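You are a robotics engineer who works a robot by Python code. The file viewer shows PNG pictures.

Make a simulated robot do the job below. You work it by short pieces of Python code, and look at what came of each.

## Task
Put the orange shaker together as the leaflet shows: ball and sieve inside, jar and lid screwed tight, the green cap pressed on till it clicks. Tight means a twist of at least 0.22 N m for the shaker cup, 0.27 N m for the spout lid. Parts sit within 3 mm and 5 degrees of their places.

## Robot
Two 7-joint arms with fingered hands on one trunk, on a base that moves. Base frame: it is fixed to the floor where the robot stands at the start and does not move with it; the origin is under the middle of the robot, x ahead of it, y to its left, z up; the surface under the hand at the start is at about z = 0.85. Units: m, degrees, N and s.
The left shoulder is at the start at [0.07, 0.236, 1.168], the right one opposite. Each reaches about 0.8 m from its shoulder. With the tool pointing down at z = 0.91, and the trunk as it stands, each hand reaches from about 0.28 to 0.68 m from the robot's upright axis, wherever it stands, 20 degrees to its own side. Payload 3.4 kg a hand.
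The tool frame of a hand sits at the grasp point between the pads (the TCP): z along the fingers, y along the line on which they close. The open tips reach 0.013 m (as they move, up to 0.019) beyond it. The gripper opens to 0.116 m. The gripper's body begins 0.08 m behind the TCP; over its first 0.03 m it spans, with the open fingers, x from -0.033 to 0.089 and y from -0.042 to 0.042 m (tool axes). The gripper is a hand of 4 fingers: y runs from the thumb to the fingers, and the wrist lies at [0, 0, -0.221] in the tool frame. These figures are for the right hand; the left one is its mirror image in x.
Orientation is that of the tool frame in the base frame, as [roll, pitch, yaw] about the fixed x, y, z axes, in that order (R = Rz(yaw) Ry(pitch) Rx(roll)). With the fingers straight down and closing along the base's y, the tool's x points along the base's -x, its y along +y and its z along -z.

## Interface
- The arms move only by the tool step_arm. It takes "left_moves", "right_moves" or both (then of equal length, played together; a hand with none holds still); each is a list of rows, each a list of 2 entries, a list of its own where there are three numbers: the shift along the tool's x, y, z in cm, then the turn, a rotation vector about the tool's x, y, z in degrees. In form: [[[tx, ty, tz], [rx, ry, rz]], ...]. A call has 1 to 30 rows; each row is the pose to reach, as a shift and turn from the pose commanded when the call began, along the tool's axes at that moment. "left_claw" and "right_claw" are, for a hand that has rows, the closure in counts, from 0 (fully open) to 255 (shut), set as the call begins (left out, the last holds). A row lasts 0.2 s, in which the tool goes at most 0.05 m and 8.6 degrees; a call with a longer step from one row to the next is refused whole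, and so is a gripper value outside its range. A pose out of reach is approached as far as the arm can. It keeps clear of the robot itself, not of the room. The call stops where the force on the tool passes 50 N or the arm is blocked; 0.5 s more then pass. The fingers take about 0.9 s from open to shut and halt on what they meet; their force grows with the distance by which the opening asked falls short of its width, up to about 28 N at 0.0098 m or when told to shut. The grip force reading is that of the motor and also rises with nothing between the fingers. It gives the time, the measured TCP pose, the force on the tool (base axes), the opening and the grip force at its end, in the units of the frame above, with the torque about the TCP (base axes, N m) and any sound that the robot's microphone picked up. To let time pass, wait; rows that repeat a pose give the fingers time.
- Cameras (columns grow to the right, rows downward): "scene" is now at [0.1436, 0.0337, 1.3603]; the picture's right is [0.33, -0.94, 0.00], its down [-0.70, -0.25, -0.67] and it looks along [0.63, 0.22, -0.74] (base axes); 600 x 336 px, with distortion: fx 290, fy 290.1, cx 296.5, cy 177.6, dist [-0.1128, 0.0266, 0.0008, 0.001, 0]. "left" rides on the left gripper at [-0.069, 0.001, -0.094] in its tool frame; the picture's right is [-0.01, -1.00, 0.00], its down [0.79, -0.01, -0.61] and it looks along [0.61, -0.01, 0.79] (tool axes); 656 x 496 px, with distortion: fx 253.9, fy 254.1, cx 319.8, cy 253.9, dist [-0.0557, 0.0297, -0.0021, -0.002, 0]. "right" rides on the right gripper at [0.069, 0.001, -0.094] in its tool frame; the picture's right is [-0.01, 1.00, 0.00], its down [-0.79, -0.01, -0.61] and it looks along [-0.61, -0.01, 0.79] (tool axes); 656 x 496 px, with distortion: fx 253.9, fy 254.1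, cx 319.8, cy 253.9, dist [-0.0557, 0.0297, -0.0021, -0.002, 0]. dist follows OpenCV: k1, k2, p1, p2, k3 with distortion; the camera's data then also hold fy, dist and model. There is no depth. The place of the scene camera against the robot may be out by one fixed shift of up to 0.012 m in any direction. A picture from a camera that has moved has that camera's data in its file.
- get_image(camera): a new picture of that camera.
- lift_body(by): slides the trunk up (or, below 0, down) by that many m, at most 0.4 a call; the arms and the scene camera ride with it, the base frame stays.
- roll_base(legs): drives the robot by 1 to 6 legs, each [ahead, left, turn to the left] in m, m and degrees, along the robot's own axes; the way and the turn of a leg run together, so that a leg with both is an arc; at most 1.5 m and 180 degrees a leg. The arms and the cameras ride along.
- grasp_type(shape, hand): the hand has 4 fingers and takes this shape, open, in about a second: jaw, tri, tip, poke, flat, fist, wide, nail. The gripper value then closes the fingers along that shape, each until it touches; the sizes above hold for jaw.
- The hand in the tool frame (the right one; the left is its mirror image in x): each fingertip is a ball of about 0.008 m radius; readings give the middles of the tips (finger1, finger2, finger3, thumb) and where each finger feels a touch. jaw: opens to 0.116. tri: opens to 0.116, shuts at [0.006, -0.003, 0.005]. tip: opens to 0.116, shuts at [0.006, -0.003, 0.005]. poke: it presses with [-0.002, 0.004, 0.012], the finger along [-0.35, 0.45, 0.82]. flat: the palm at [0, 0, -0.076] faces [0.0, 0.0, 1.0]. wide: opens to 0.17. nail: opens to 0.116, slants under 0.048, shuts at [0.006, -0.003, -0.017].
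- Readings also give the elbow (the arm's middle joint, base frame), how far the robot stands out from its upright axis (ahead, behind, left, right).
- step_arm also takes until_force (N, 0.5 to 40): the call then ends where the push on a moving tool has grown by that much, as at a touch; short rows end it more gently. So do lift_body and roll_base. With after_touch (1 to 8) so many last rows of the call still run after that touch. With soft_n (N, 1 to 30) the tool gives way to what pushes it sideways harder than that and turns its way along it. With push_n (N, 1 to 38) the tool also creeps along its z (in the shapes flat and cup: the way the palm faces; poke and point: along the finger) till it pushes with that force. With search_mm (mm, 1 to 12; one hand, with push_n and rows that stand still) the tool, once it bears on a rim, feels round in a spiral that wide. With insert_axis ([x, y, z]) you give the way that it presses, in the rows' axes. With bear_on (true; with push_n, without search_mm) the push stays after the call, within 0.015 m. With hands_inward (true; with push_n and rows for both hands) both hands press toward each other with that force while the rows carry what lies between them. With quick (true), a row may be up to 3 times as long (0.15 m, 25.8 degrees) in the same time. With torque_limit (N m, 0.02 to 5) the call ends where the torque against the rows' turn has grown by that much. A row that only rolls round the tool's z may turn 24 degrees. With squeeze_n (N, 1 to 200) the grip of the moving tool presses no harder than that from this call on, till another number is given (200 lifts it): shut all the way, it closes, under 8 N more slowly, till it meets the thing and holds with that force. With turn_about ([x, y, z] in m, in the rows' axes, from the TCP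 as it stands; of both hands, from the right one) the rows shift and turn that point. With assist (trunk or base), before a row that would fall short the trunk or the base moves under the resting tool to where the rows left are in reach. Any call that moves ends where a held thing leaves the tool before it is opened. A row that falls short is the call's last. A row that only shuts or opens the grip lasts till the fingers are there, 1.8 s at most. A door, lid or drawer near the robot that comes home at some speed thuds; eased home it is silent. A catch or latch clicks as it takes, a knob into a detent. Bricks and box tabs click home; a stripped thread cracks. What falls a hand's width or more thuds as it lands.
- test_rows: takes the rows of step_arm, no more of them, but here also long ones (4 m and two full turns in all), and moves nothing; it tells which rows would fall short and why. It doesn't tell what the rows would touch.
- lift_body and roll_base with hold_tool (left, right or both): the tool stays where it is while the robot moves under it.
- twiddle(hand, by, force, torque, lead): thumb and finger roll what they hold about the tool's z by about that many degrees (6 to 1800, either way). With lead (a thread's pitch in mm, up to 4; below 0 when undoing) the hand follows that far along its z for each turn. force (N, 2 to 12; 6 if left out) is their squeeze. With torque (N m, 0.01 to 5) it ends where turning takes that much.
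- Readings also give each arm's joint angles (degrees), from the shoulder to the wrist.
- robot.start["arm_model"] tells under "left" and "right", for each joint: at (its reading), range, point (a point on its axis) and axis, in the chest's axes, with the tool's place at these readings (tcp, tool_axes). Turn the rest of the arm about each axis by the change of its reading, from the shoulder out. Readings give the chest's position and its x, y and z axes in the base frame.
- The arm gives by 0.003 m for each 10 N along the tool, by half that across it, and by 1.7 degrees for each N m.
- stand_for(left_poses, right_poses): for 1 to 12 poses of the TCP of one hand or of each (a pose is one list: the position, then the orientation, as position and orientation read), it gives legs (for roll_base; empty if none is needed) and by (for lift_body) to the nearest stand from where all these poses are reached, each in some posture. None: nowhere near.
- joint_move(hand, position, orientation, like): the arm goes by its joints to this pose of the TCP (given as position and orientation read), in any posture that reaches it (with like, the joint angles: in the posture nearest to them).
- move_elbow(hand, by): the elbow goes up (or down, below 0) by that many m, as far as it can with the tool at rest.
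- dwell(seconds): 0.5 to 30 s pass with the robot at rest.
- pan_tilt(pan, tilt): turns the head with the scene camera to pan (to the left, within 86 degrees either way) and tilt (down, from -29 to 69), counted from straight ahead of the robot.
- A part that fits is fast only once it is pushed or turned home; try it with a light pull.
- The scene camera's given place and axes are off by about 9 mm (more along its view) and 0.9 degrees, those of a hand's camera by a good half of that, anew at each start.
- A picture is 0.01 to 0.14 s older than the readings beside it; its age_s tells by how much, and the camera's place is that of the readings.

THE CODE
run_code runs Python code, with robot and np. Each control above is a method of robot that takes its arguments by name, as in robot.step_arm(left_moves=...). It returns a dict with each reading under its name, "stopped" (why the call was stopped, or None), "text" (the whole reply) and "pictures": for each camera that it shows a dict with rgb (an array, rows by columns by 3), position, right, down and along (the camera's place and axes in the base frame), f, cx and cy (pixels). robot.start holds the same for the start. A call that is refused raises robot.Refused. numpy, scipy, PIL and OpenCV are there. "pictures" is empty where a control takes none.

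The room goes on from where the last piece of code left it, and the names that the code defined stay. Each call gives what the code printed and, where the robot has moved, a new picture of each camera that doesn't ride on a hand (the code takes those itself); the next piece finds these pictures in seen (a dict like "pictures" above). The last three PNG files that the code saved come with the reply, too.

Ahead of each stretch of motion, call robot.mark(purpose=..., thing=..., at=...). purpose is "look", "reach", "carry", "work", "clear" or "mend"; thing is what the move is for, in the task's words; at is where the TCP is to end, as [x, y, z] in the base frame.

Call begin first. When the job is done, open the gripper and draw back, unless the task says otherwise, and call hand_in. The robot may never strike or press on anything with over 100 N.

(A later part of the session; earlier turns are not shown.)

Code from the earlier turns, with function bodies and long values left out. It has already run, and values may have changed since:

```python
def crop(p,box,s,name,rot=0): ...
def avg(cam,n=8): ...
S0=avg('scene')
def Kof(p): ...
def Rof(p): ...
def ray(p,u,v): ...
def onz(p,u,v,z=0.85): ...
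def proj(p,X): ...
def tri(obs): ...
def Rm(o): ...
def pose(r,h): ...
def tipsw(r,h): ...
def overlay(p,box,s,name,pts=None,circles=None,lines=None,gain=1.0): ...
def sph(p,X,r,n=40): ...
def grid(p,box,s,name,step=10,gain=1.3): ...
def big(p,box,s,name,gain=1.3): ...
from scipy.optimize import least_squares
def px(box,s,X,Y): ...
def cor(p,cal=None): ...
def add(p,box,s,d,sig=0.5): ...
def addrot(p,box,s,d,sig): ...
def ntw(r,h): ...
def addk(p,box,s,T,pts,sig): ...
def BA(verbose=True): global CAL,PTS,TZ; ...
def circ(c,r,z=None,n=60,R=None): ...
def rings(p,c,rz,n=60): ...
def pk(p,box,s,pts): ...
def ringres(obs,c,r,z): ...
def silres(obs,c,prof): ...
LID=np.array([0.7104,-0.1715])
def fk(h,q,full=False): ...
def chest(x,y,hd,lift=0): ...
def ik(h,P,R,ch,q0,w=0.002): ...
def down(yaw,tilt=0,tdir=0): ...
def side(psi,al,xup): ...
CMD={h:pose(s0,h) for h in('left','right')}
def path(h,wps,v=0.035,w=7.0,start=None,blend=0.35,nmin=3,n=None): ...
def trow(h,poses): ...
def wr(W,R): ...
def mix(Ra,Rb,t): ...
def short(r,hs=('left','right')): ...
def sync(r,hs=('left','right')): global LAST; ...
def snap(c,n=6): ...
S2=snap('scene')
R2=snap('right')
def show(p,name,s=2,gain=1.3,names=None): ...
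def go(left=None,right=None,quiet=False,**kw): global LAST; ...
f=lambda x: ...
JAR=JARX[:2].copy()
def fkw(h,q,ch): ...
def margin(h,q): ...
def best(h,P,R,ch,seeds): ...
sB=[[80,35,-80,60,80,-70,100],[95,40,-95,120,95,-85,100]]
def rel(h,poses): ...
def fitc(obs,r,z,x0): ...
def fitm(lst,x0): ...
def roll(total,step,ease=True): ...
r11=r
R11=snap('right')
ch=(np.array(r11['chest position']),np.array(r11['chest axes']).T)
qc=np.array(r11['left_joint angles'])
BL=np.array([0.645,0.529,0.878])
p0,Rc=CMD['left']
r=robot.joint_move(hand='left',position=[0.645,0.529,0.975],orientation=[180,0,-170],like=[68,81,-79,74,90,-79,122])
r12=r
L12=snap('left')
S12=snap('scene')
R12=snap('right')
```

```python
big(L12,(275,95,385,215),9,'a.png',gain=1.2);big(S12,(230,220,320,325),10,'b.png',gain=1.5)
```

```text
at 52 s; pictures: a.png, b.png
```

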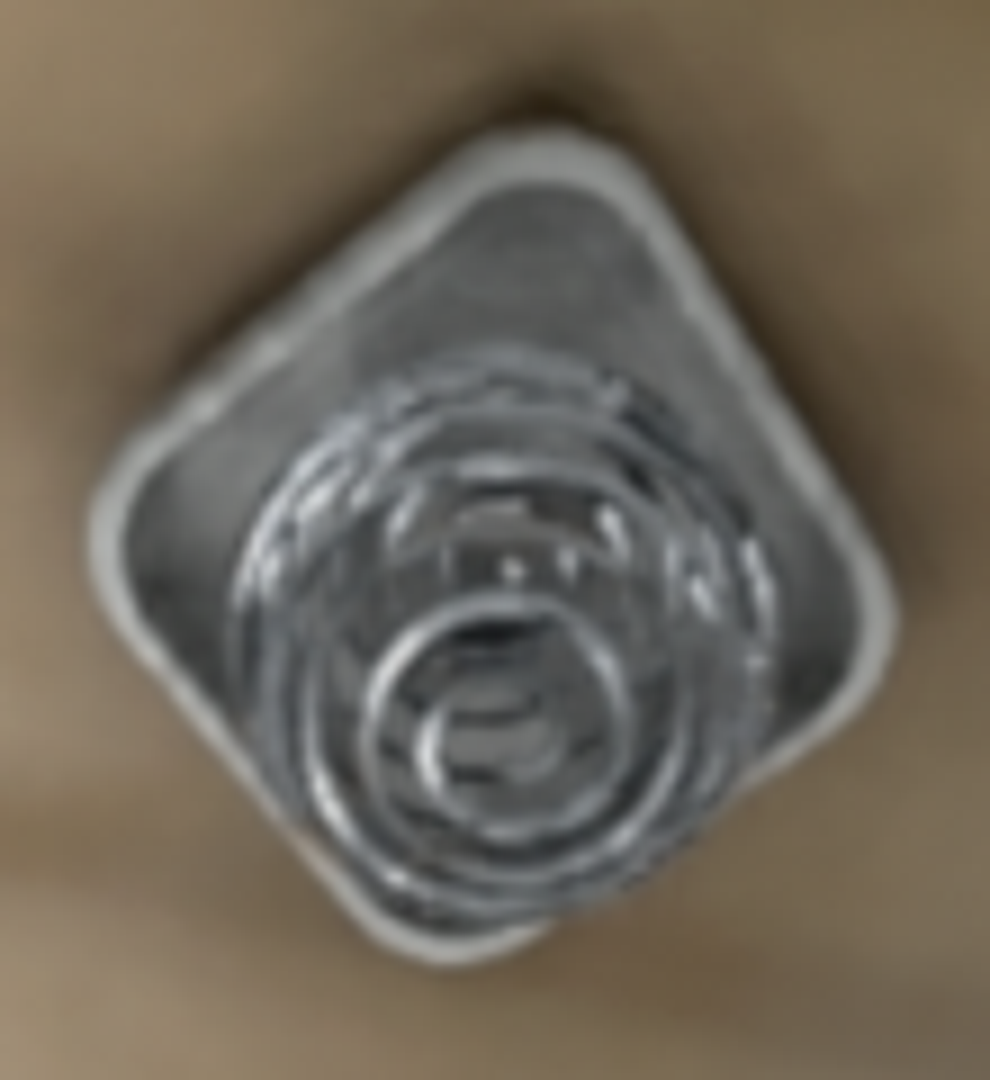

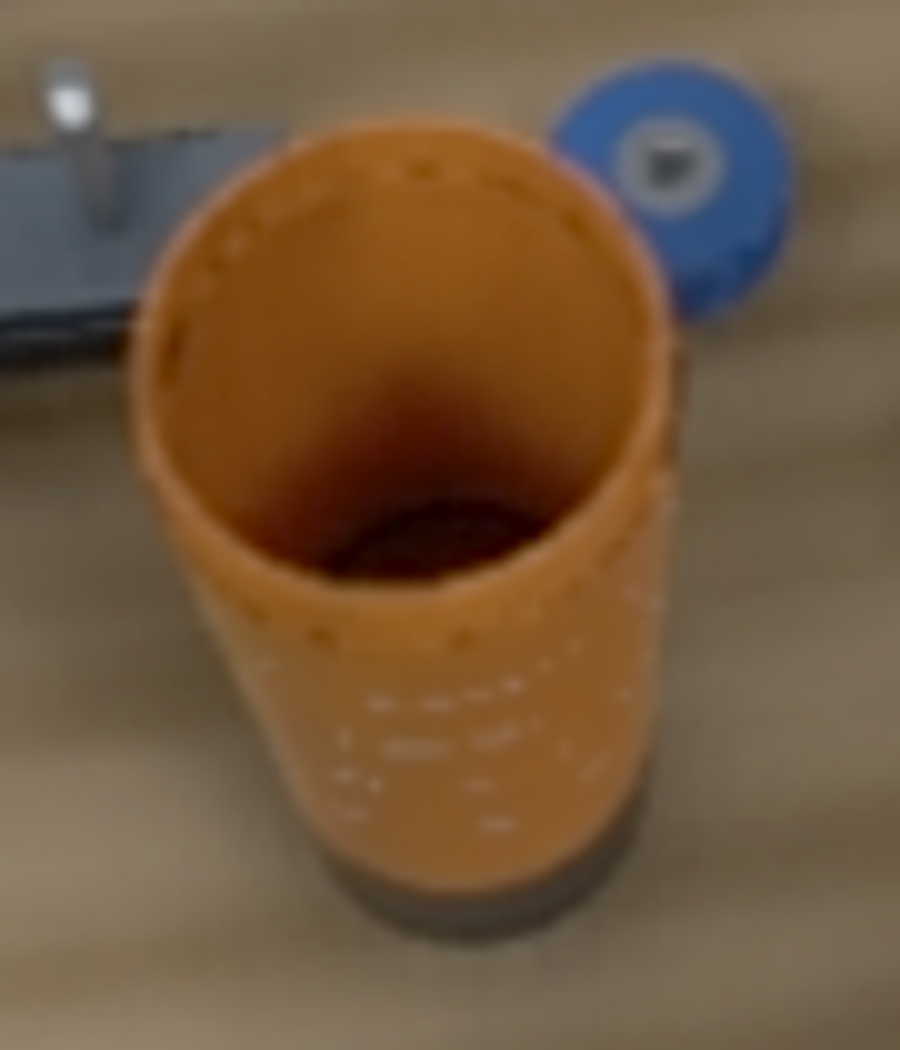

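```python
q=cor(L12);b=(275,95)
edge=[(228,630),(280,465),(390,375),(505,345),(640,385),(740,500),(780,640),(735,795),(620,900),(490,925),(340,860),(255,740)]
D=np.array([ray(q,*px(b,9,*e)) for e in edge])
def fb(x):
    v=x[:3]-q['position'];L=np.linalg.norm(v)
    return np.r_[(np.arccos(D@v/L)-np.arcsin(x[3]/L))*254,(x[2]-(TZ+0.003+x[3]))/0.002,[np.linalg.norm(proj(cor(R2),x[:3])[0]-px((330,30),4.5,925,608))/2]]
s=least_squares(fb,[0.645,0.529,0.877,0.024],x_scale=0.001);print('ball',s.x,np.round(s.fun,1));BALL=s.x
for e in[(545,125),(88,535),(450,965),(898,620)]: print('dish corner',onz(q,*px(b,9,*e),TZ+0.012))
print('dish corner tri',tri([(q,*px(b,9,450,965)),(cor(R2),*px((330,30),4.5,938,508))]))
b=(330,120)
print('jar',fitc(pk(R12,b,5,[(312,245),(340,175),(400,130),(450,121),(495,135)]),0.0378,TZ+0.001,JAR))
ro=pk(R12,b,5,[(857,525),(830,480),(475,665),(490,600),(560,738)])
print('rim',fitc(ro,0.0427,1.044,JAR))
SH=np.array([0.3695,0.2092])
ch=(np.array(r12['chest position']),np.array(r12['chest axes']).T)
for yaw in(190,150,120):
    wl=[([*BALL[:2],0.88],down(190)),([0.63,0.51,0.99],down(190)),([*(SH+[0.04,0.05]),1.11],down(yaw)),([*SH,1.09],down(yaw)),([*SH,1.03],down(yaw))]
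    print(yaw,trow('left',wl))
```

```text
ball [0.6475 0.5285 0.877  0.0235] [ 0.3  0.5  0.   0.2 -0.1 -0.7  0.1  0.3  0.4  0.2 -0.6 -0.6 -0.   0.6]
dish corner [0.6855 0.5322 0.8625]
dish corner [0.646  0.5659 0.8625]
dish corner [0.6101 0.5259 0.8625]
dish corner [0.6518 0.4917 0.8625]
dish corner tri (array([0.6081, 0.5261, 0.8599]), array([0.0008, 0.0008]))
jar (array([0.369 , 0.2095]), array([-0.5,  0.1,  0.4,  0.1, -0.5]))
rim (array([0.3668, 0.207 ]), array([0.1, 0.7, 0.2, 0.2, 1.1]))
190 left hand would fall short: row 3, 4, 5 (row 3: joint 7 at its end (1 is at the shoulder); short by 0.116 m and 0.0 degrees; another posture of the arm reaches the last pose; with assist the robot looks for a place from which the rows are in reach)
150 every row is in reach
120 every row is in reach
at 52 s; pictures: scene
```

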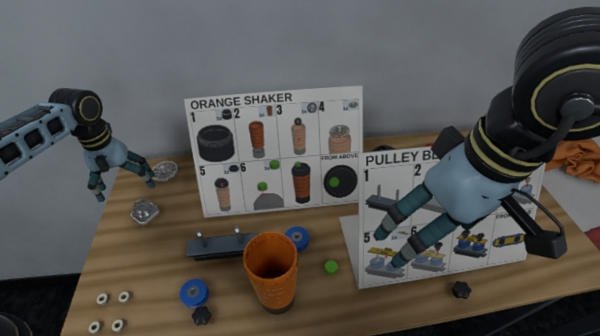

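```python
robot.mark(purpose='reach',thing='ball',at=[0.6475,0.5285,0.881])
r=go(left=path('left',[([*BALL[:2],0.881],down(190))],v=0.025),left_claw=100)
r=go(left=[CMD['left']],left_claw=255,squeeze_n=9);sync(r,['left'])
L13=snap('left');big(L13,(150,100,510,380),3.5,'a.png')
```

```text
t 54.6 stopped: None | base [-0.0039, 0.2491, -29.7] chest z 1.2691
left [0.6477, 0.527, 0.8838] [180.0, -0.3, -169.8] F [-0.3, 0.6, 0.2] M [-0.04, -0.04, 0.01] w 0.0697 gf 0.0 q [50.2, 74.6, -69.7, 67.3, 87.7, -69.3, 121.2] elb [0.3722, 0.602, 1.2142]
   tips [[-0.019, 0.0429, 0.0044], [0.0193, 0.0431, 0.0058], [0.0187, -0.0429, 0.0052], [-0.0194, -0.0426, 0.0042]]
  > left joints allow a turn about the tool's z of: [290.0, -50.0]
t 56.8 stopped: None | base [-0.0039, 0.2491, -29.7] chest z 1.2691
left [0.6477, 0.527, 0.8826] [180.0, -0.3, -169.8] F [-0.2, -0.7, 0.1] M [-0.02, 0.02, -0.01] w 0.0292 gf 9.2 q [50.2, 74.5, -69.7, 67.1, 87.7, -69.4, 121.1] elb [0.3701, 0.6005, 1.2146]
   tips [[-0.0183, 0.022, 0.0041], [0.0187, 0.0246, 0.0057], [0.0188, -0.0241, 0.0052], [-0.0193, -0.0212, 0.0044]]
  > left_mean force: [0.03, 0.04, -0.08]
  > left_touch: [[-0.015, 0.018, 0.0039], [0.0154, 0.0187, 0.0052], [0.0152, -0.019, 0.0055], [-0.015, -0.0173, 0.0044]]
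  > right_mean force: [-0.06, -0.02, 0.09]
  > left joints allow a turn about the tool's z of: [290.0, -50.0]
at 57 s; pictures: scene, a.png
```

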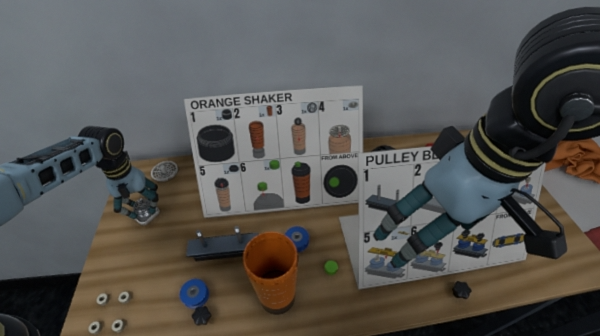

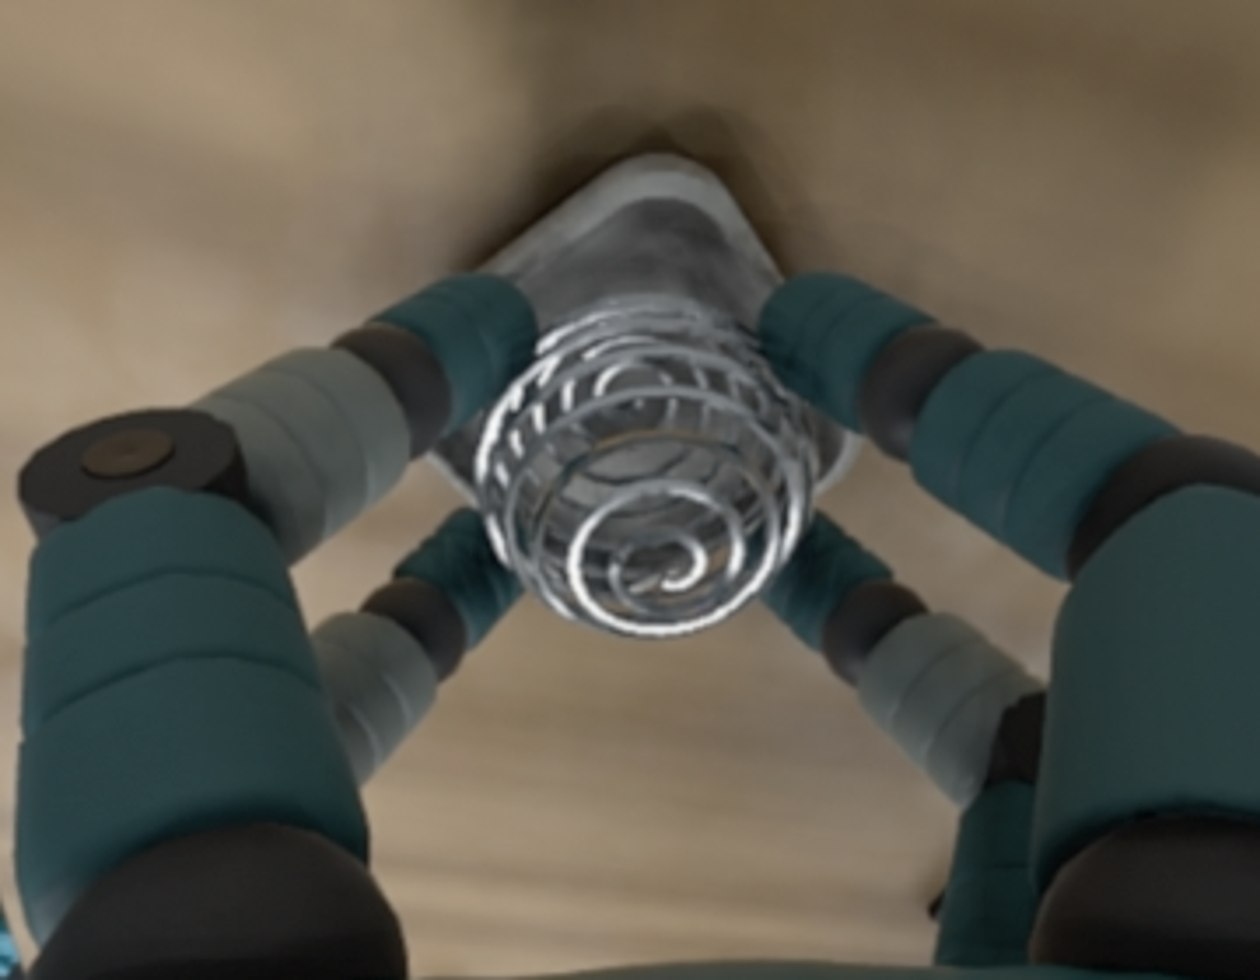

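```python
SH=np.array([0.3690,0.2090]);p0,Rc=CMD['left']
wl=[(p0+[-0.003,-0.003,0.06],down(190)),([0.56,0.44,1.04],down(176)),([*(SH+[0.05,0.06]),1.105],down(146)),([*SH,1.095],down(140)),([*SH,1.060],down(140))]
pl=path('left',wl,v=0.032,blend=0.5);print(len(pl),trow('left',pl));print(np.array([p for p,_ in pl])[-8:])
robot.mark(purpose='carry',thing='ball',at=[0.369,0.209,1.06])
r=go(left=pl);sync(r,['left']);r14=r
L14=snap('left');big(L14,(150,80,510,380),3.5,'a.png')
```

```text
20 every row is in reach
[[0.4633 0.3227 1.0846]
 [0.4443 0.2997 1.0933]
 [0.4254 0.2767 1.1016]
 [0.4059 0.2533 1.1024]
 [0.3862 0.2296 1.0984]
 [0.371  0.2114 1.0883]
 [0.369  0.209  1.0678]
 [0.369  0.209  1.06  ]]
t 62.3 stopped: None | base [-0.0039, 0.2491, -29.7] chest z 1.2716
left [0.3666, 0.2113, 1.0551] [179.7, 0.3, 140.0] F [-0.4, -0.2, 0.2] M [0.0, -0.02, 0.01] w 0.0291 gf 8.8 q [70.6, 52.0, -69.1, 133.5, 84.5, -102.1, 158.4] elb [0.428, 0.5055, 1.2182]
   tips [[-0.0189, 0.0207, 0.0039], [0.0192, 0.0234, 0.004], [0.0188, -0.0212, 0.0033], [-0.0187, -0.0203, 0.004]]
  > left_touch: [[-0.0149, 0.0178, 0.0034], [0.0153, 0.0187, 0.003], [0.0145, -0.0174, 0.003], [-0.0163, -0.0157, 0.0021]]
  > left joints allow a turn about the tool's z of: [330.0, -10.0]
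at 62 s; pictures: scene, a.png
```

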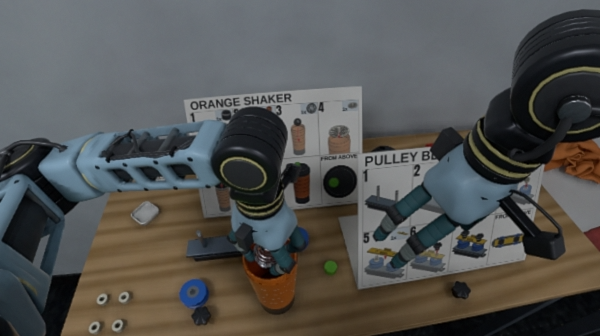

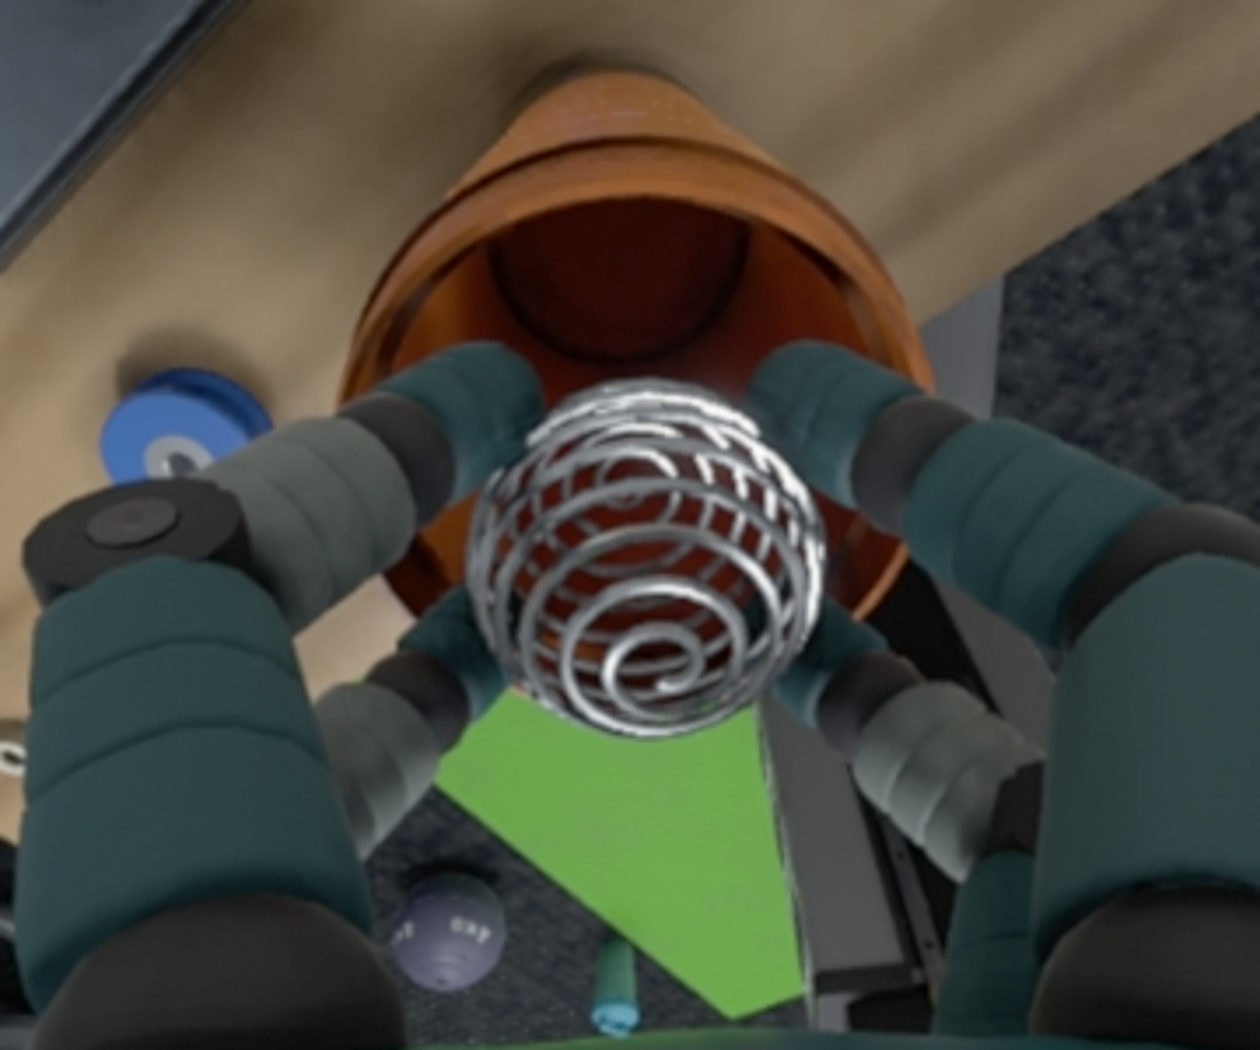

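```python
SVc=np.array([0.797,0.493])
def pairpose(P,R,x=0.019): return (np.array(P)-R@np.array([x,0,0.005]),R)
p0,Rc=CMD['left']
for tilt in(20,25,30,35):
    Rs=down(190,tilt,10)
    wl=[([*SH,1.095],down(140)),([0.50,0.40,1.06],mix(down(140),Rs,0.5)),pairpose([*SVc,0.925],Rs),pairpose([*SVc,0.865],Rs)]
    print(tilt,trow('left',wl))
```

```text
20 left hand would fall short: row 4 (row 4: the arm is stretched; short by 0.059 m and 0.0 degrees; the last pose is in reach with the trunk moved by -0.1 m; with assist the robot looks for a place from which the rows are in reach)
25 left hand would fall short: row 4 (row 4: the arm is stretched; short by 0.006 m and 0.0 degrees; the last pose is in reach with the trunk moved by -0.05 m; with assist the robot looks for a place from which the rows are in reach)
30 every row is in reach
35 every row is in reach
at 62 s; pictures: scene
```

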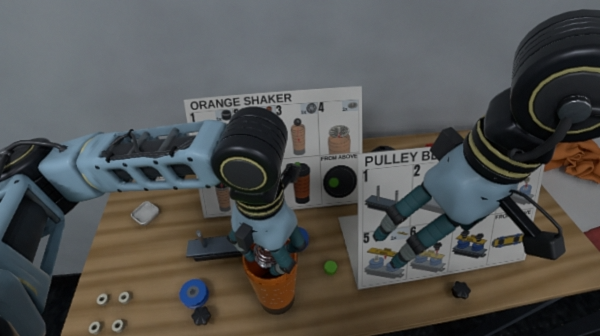

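```python
robot.mark(purpose='carry',thing='ball',at=[0.369,0.209,1.058])
r=go(left=[(p0+[0.002,-0.002,0.003],Rc)]*2,left_claw=160);sync(r,['left'])
L15=snap('left');big(L15,(150,80,510,380),3.5,'b.png',gain=1.8);r15=r
Rs=down(190,30,10)
wl=[([*SH,1.10],down(141)),([0.53,0.46,1.06],mix(down(140),Rs,0.55)),([0.72,0.51,0.99],mix(down(140),Rs,0.9)),pairpose([*SVc,0.915],Rs)]
pl=path('left',wl,v=0.035,blend=0.6);print(len(pl),trow('left',pl))
robot.mark(purpose='reach',thing='sieve',at=[*map(float,pairpose([*SVc,0.868],Rs)[0])])
r=go(left=pl);sync(r,['left']);r16=r
L16=snap('left');S16=snap('scene');show(L16,'a.png')
```

```text
t 63.4 stopped: None | base [-0.0039, 0.2491, -29.7] chest z 1.2716
left [0.3688, 0.2091, 1.059] [179.7, 0.3, 139.9] F [-0.5, -0.2, -0.2] M [0.04, -0.01, 0.0] w 0.0433 gf 0.1 q [71.0, 51.7, -68.8, 132.9, 84.9, -102.5, 158.1] elb [0.4309, 0.5016, 1.2178]
   tips [[-0.0195, 0.0293, 0.005], [0.0194, 0.0299, 0.0049], [0.0195, -0.0302, 0.0039], [-0.0179, -0.029, 0.0051]]
  > left joints allow a turn about the tool's z of: [330.0, -10.0]
  > heard: thud
21 every row is in reach
t 68.9 stopped: None | base [-0.0039, 0.2491, -29.7] chest z 1.2712
left [0.8126, 0.4941, 0.9289] [180.0, 29.9, -170.4] F [-0.2, 0.4, -0.4] M [-0.02, -0.01, 0.01] w 0.043 gf 0.2 q [64.0, 59.2, -76.1, 48.2, 68.3, -49.0, 126.0] elb [0.4137, 0.5362, 1.2064]
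   tips [[-0.0195, 0.0293, 0.005], [0.0194, 0.0299, 0.0049], [0.0195, -0.0302, 0.0039], [-0.0179, -0.029, 0.0051]]
  > left joints allow a turn about the tool's z of: [300.0, -40.0]
at 69 s; pictures: scene, b.png, a.png
```

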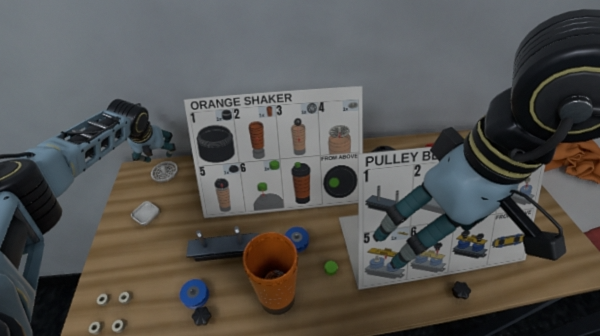

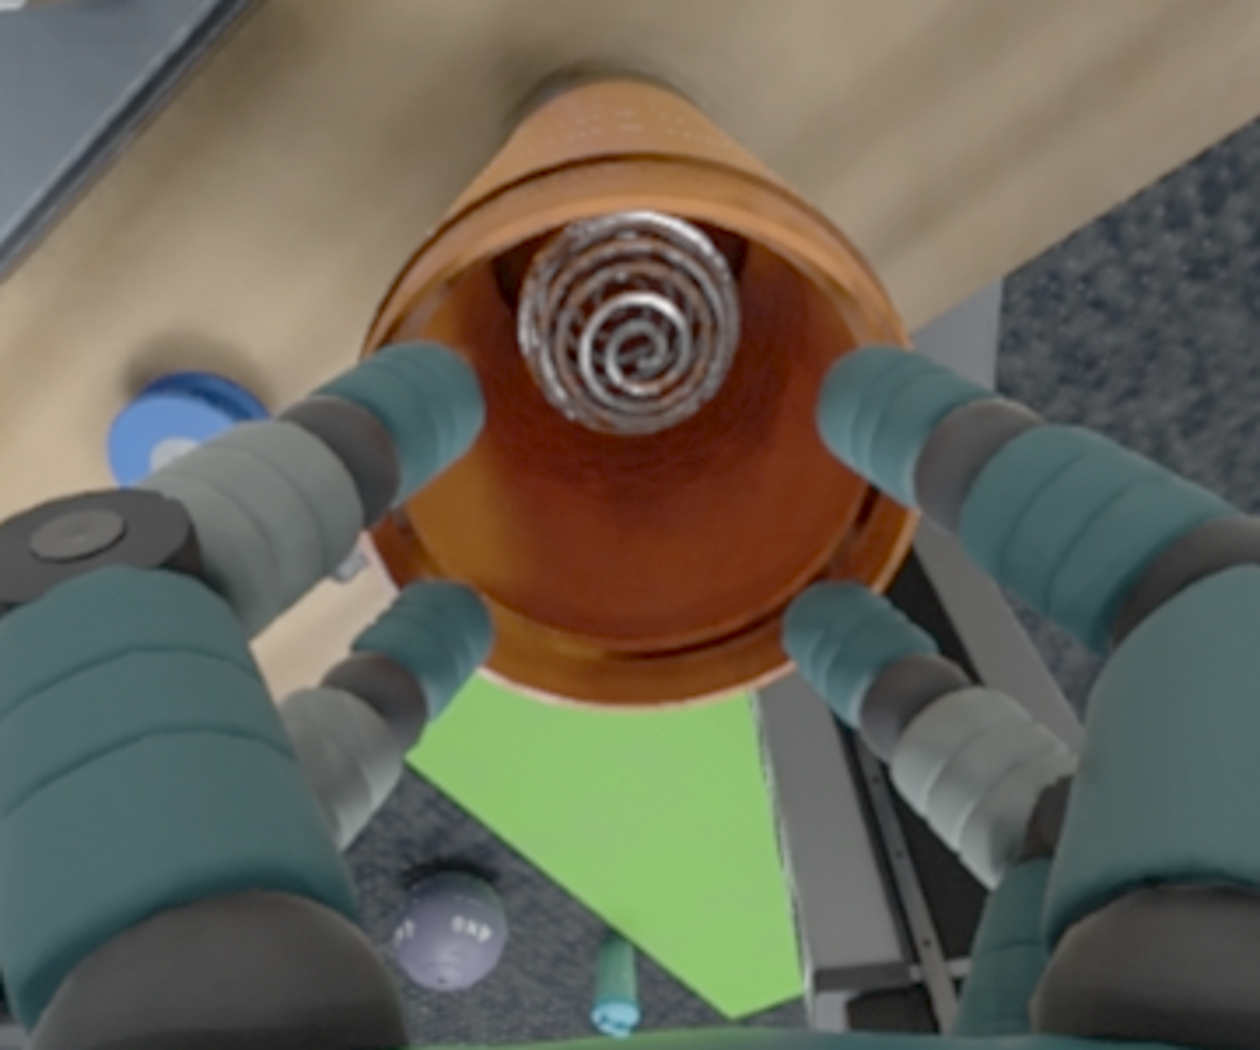

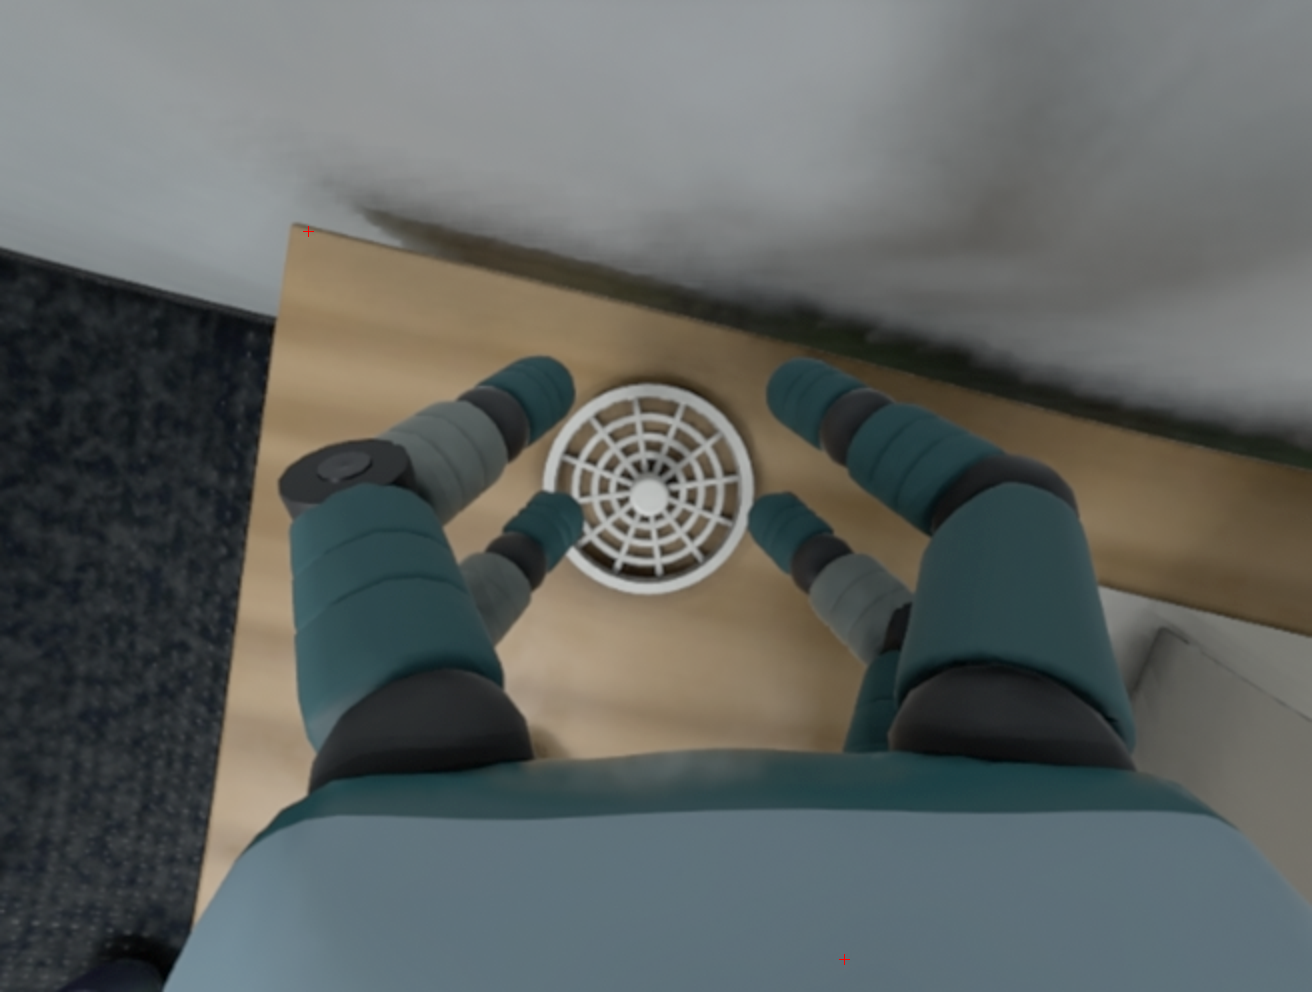

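```python
big(L16,(260,180,390,310),8,'a.png',gain=1.0);big(S16,(140,150,190,195),20,'b.png',gain=1.0);big(S2,(250,125,290,158),25,'c.png',gain=1.0)
```

```text
at 69 s; pictures: a.png, b.png, c.png
```

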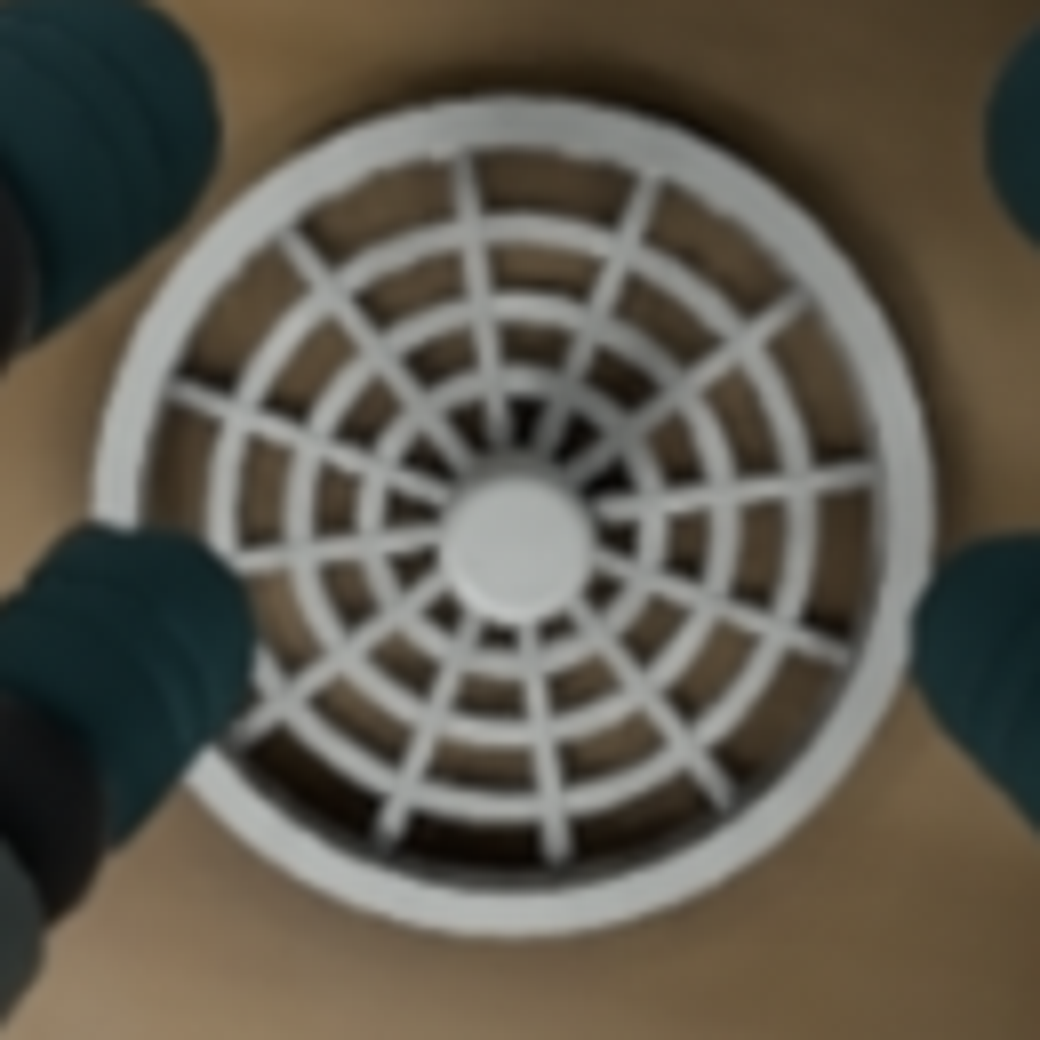

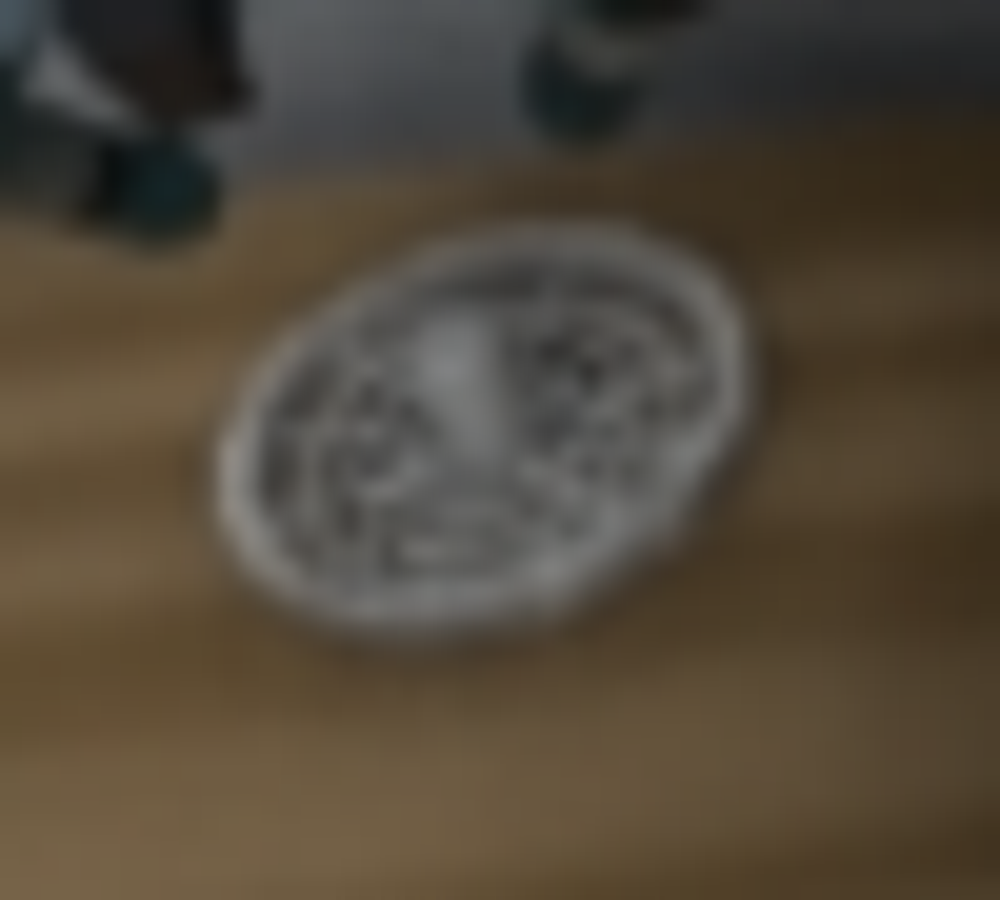

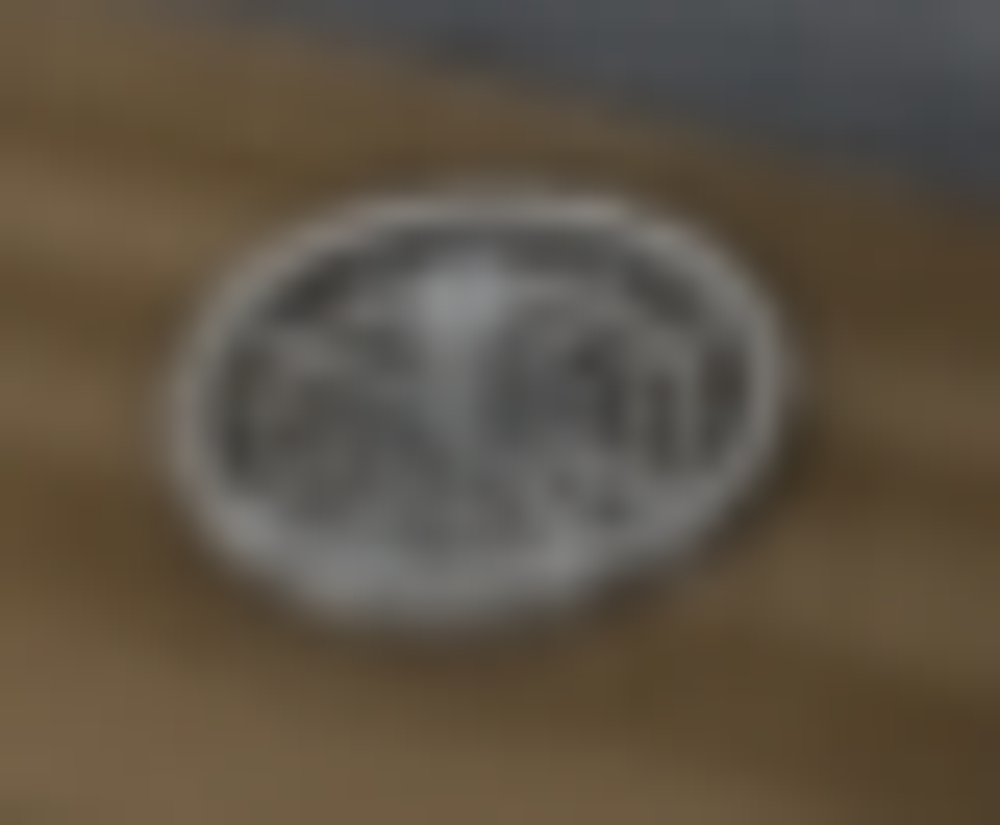

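```python
b=(260,180)
so=pk(L16,b,8,[(520,92),(330,135),(170,270),(92,490),(230,820),(380,915),(520,938),(700,897),(850,770),(936,520),(880,310),(720,145)])
sp=pk(L16,b,8,[(440,548),(516,624),(593,548),(516,474),(462,602),(571,602)])
sr=pk(L16,b,8,[(520,228),(223,520),(510,808),(798,520),(300,310),(720,725)])
for zr in(0.005,0.007,0.009):
    s=least_squares(lambda x:ringres(so,x[:2],x[2],TZ+zr),[0.797,0.493,0.039],x_scale=0.001,diff_step=1e-4);print(zr,s.x,np.round(s.fun,1))
    c=s.x[:2]
    s=least_squares(lambda x:ringres(sp,c,x[0],x[1]),[0.006,0.875],x_scale=0.001,diff_step=1e-4);print('  post',s.x,np.round(s.fun,1))
    s=least_squares(lambda x:ringres(sr,c,x[0],x[1]),[0.027,0.853],x_scale=0.001,diff_step=1e-4);print('  floor',s.x,np.round(s.fun,1))
# post height from the scene pictures, relative to the rim's centre
for p,bb,sc,cen,top in[(S16,(140,150),20,(485,425),(452,350)),(S2,(250,125),25,(478,400),(462,298)),(S0,(165,85),14,(847,318),(828,256))]:
    q=cor(p);C=onz(q,*px(bb,sc,*cen),TZ+0.007);zs=np.arange(0.855,0.9,0.0005);d=np.linalg.norm(proj(q,[[C[0],C[1],z] for z in zs])-px(bb,sc,*top),axis=1);print(C,zs[d.argmin()],d.min())
pL,RL=pose(r16,'left');print('pair',pL+RL@[0.019,0,0.005])
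print('tips proj',proj(cor(L16),tipsw(r16,'left')))
overlay(L16,(230,160,430,310),6,'a.png',lines=[sph(cor(L16),X,0.008) for X in tipsw(r16,'left')],gain=1.6)
```

```text
0.005 [0.8005 0.4947 0.041 ] [ 0.2  0.1  0.1  0.1 -0.7  0.   0.2  0.5 -0.  -0.1 -0.5  0.1]
  post [0.0066 0.8754] [ 0.5 -0.  -0.4 -0.2  0.4 -0.2]
  floor [0.029  0.8505] [-0.3 -0.1  0.2 -0.9  0.8  0.4]
0.007 [0.8007 0.4947 0.0406] [ 0.2  0.1  0.1  0.1 -0.7  0.   0.2  0.5 -0.  -0.1 -0.5  0.1]
  post [0.0066 0.8772] [ 0.5 -0.  -0.4 -0.2  0.4 -0.2]
  floor [0.0287 0.8525] [-0.3 -0.1  0.2 -0.9  0.8  0.4]
0.009 [0.8009 0.4948 0.0402] [ 0.2  0.1  0.1  0.1 -0.7  0.   0.2  0.5 -0.  -0.1 -0.5  0.1]
  post [0.0065 0.879 ] [ 0.5 -0.  -0.4 -0.2  0.4 -0.2]
  floor [0.0284 0.8546] [-0.3 -0.1  0.2 -0.9  0.8  0.4]
[0.7943 0.4895 0.8575] 0.873499999999998 0.1591801075760596
[0.7977 0.4945 0.8575] 0.8744999999999978 0.24632174561980874
[0.7981 0.4929 0.8575] 0.8739999999999979 0.4156724645715727
pair [0.7988 0.4918 0.9151]
tips proj [[268.7745 193.3132]
 [275.9078 260.5214]
 [386.3511 262.1703]
 [396.4895 197.3441]]
at 69 s; pictures: a.png
```

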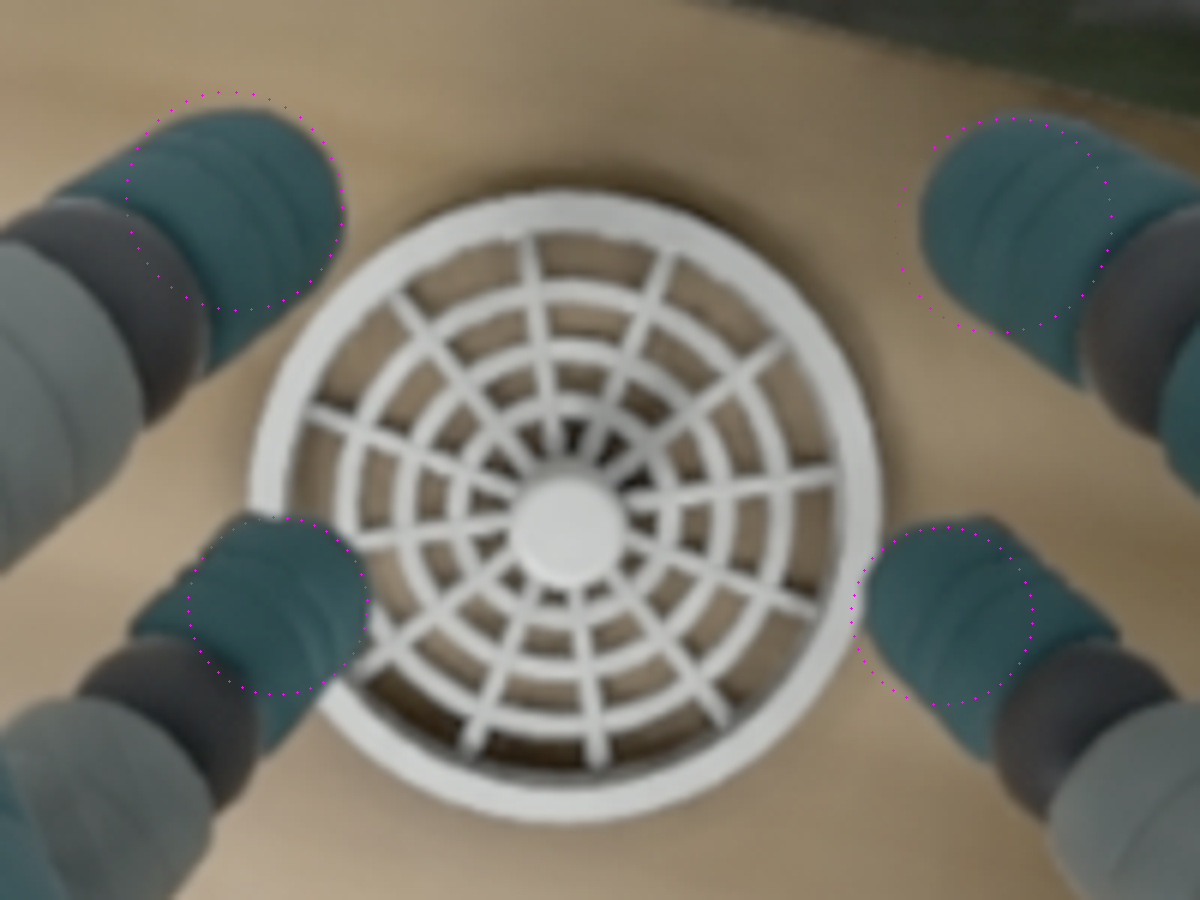

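```python
SVc=np.array([0.8007,0.4947])
r=go(left=path('left',[pairpose([*SVc,0.867],Rs)],v=0.018),left_claw=190);sync(r,['left']);r17=r
pL,RL=pose(r,'left');print('pair',pL+RL@[0.019,0,0.005])
L17=snap('left');q=cor(L17)
overlay(L17,(230,170,430,350),6,'a.png',lines=[sph(q,X,0.008) for X in tipsw(r,'left')]+rings(L17,SVc,[(0.0405,0.8575),(0.0066,0.877)],30),gain=1.6)
```

```text
t 70.3 stopped: None | base [-0.0039, 0.2491, -29.7] chest z 1.2712
left [0.8145, 0.4968, 0.8826] [-179.6, 30.3, -169.6] F [-0.2, 0.7, -0.7] M [0.01, 0.01, 0.01] w 0.0303 gf 0.1 q [59.5, 52.2, -74.6, 36.4, 70.3, -42.5, 121.7] elb [0.4178, 0.5107, 1.1787]
   tips [[-0.0197, 0.0229, 0.0054], [0.0188, 0.0236, 0.0045], [0.0192, -0.023, 0.005], [-0.0177, -0.0227, 0.0044]]
  > left joints allow a turn about the tool's z of: [290.0, -50.0]
pair [0.8009 0.4943 0.8687]
at 70 s; pictures: scene, a.png
```

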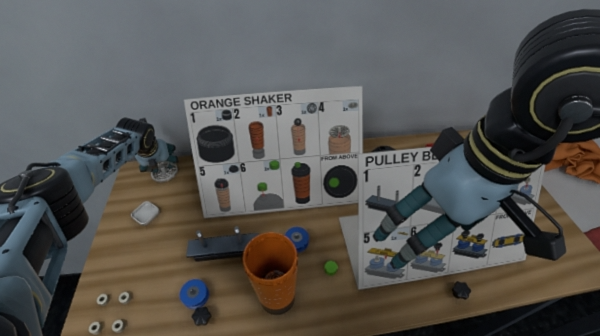

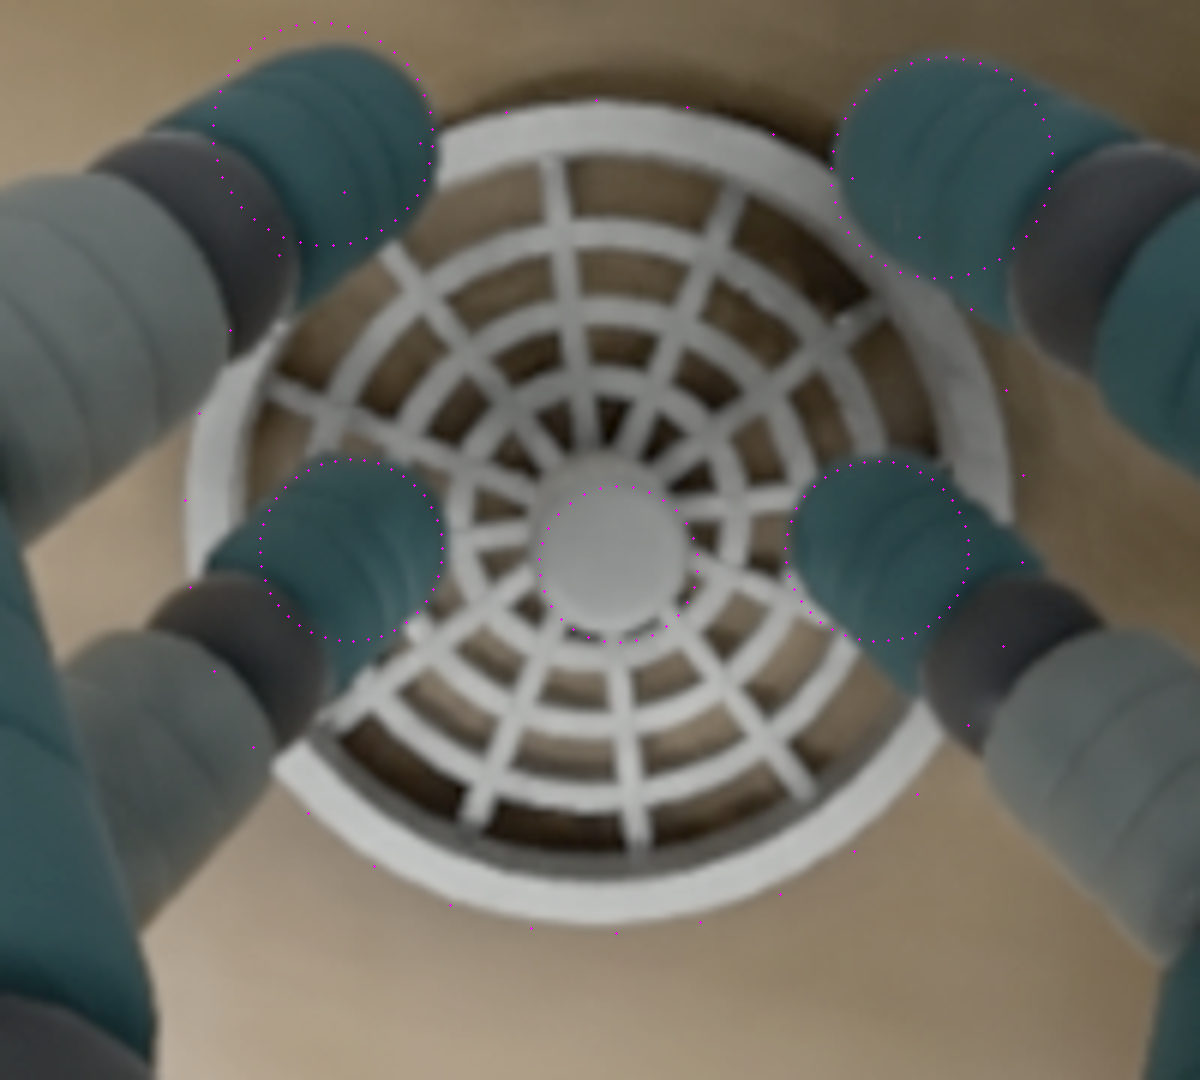

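```python
r=go(left=[CMD['left']],left_claw=255,squeeze_n=10);sync(r,['left']);r18=r
L18=snap('left');q=cor(L18)
overlay(L18,(230,170,430,350),6,'a.png',lines=[sph(q,X,0.008) for X in tipsw(r,'left')]+rings(L18,SVc,[(0.0405,0.8575),(0.0066,0.877)],30),gain=1.6)
# stands for the lid (right), the sieve's placing and the side hold (left), and the cap
qRn=np.array(r['right_joint angles'])
sR=[[110,25,-100,60,-80,85,j] for j in(-120,0,120)]+[[110,35,-100,110,-80,85,0]]
LIDP=[*LID,0.865]
for x,y,hd,lift in[(0.08,0.03,20,0.1),(0.10,0.03,20,0.15),(0.10,0.0,25,0.15),(0.08,-0.02,30,0.15),(0.14,0.03,10,0.15),(0.10,0.06,20,0.18),(0.12,0.0,20,0.2),(0.10,-0.06,25,0.18)]:
    c=chest(x,y,hd,lift)
    a=best('right',LIDP,down(180),c,sR);b=best('right',[*SH,1.05],down(60),c,sR)
    d=best('left',[*SH,1.06],down(hd+150,30,hd-30),c,sB)
    e=best('right',[0.408,0.082,0.865],down(90),c,sR)
    W=a[2][5];E=a[2][3];Sd=a[2][1]
    zz=np.interp(0.49,[Sd[0],E[0],W[0]],[Sd[2],E[2],W[2]])
    print((x,y,hd,lift),'lid',round(a[0]),np.round(a[1]),'elbow',E,'z@leaf',round(zz,3),'| screw',round(b[0]),'sieve',round(d[0]),'cap',round(e[0]))
```

```text
t 72.4 stopped: None | base [-0.0039, 0.2491, -29.7] chest z 1.2712
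left [0.8145, 0.4966, 0.8824] [-179.6, 30.3, -169.6] F [0.3, 0.5, -0.3] M [0.0, 0.01, -0.01] w 0.0037 gf 9.8 q [59.5, 52.1, -74.7, 36.4, 70.2, -42.5, 121.8] elb [0.4178, 0.5107, 1.1787]
   tips [[-0.019, 0.0038, 0.0044], [0.019, 0.0135, 0.004], [0.0182, -0.0111, 0.0038], [-0.0173, -0.0068, 0.0036]]
  > left_mean force: [0.01, 0.05, 0.05]
  > left_touch: [-, [0.0189, 0.0075, 0.0038], [0.018, -0.0048, 0.0041], -]
  > right_mean force: [0.03, 0.0, -0.12]
  > left joints allow a turn about the tool's z of: [290.0, -50.0]
(0.08, 0.03, 20, 0.1) lid 34 [  81.   51. -113.   64.  -82.   61.  122.] elbow [ 0.4687 -0.2904  1.2291] z@leaf 1.217 | screw 28 sieve -27 cap 30
(0.1, 0.03, 20, 0.15) lid 33 [  76.   50. -114.   64.  -82.   55.  124.] elbow [ 0.4865 -0.2861  1.2586] z@leaf 1.256 | screw 25 sieve -35 cap 31
(0.1, 0.0, 25, 0.15) lid 31 [  77.   55. -116.   70.  -84.   53.  130.] elbow [ 0.5043 -0.305   1.2669] z@leaf 1.27 | screw 25 sieve -25 cap 32
(0.08, -0.02, 30, 0.15) lid 30 [  77.   58. -117.   68.  -82.   52.  129.] elbow [ 0.5038 -0.3026  1.2682] z@leaf 1.271 | screw 30 sieve 3 cap 32
(0.14, 0.03, 10, 0.15) lid 34 [  76.   39. -113.   65.  -86.   56.  127.] elbow [ 0.4908 -0.3021  1.2526] z@leaf 1.253 | screw 11 sieve -87 cap 30
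(0.1, 0.06, 20, 0.18) lid 35 [  70.   49. -112.   56.  -80.   52.  117.] elbow [ 0.4819 -0.2546  1.2702] z@leaf 1.264 | screw 29 sieve -22 cap 29
(0.12, 0.0, 20, 0.2) lid 33 [  69.   43. -114.   60.  -84.   49.  128.] elbow [ 0.5088 -0.2911  1.2812] z@leaf 1.288 | screw 16 sieve -39 cap 30
(0.1, -0.06, 25, 0.18) lid 33 [  72.   44. -114.   61.  -84.   52.  133.] elbow [ 0.5159 -0.3162  1.2712] z@leaf 1.279 | screw 13 sieve -16 cap 31
at 72 s; pictures: scene, a.png
```

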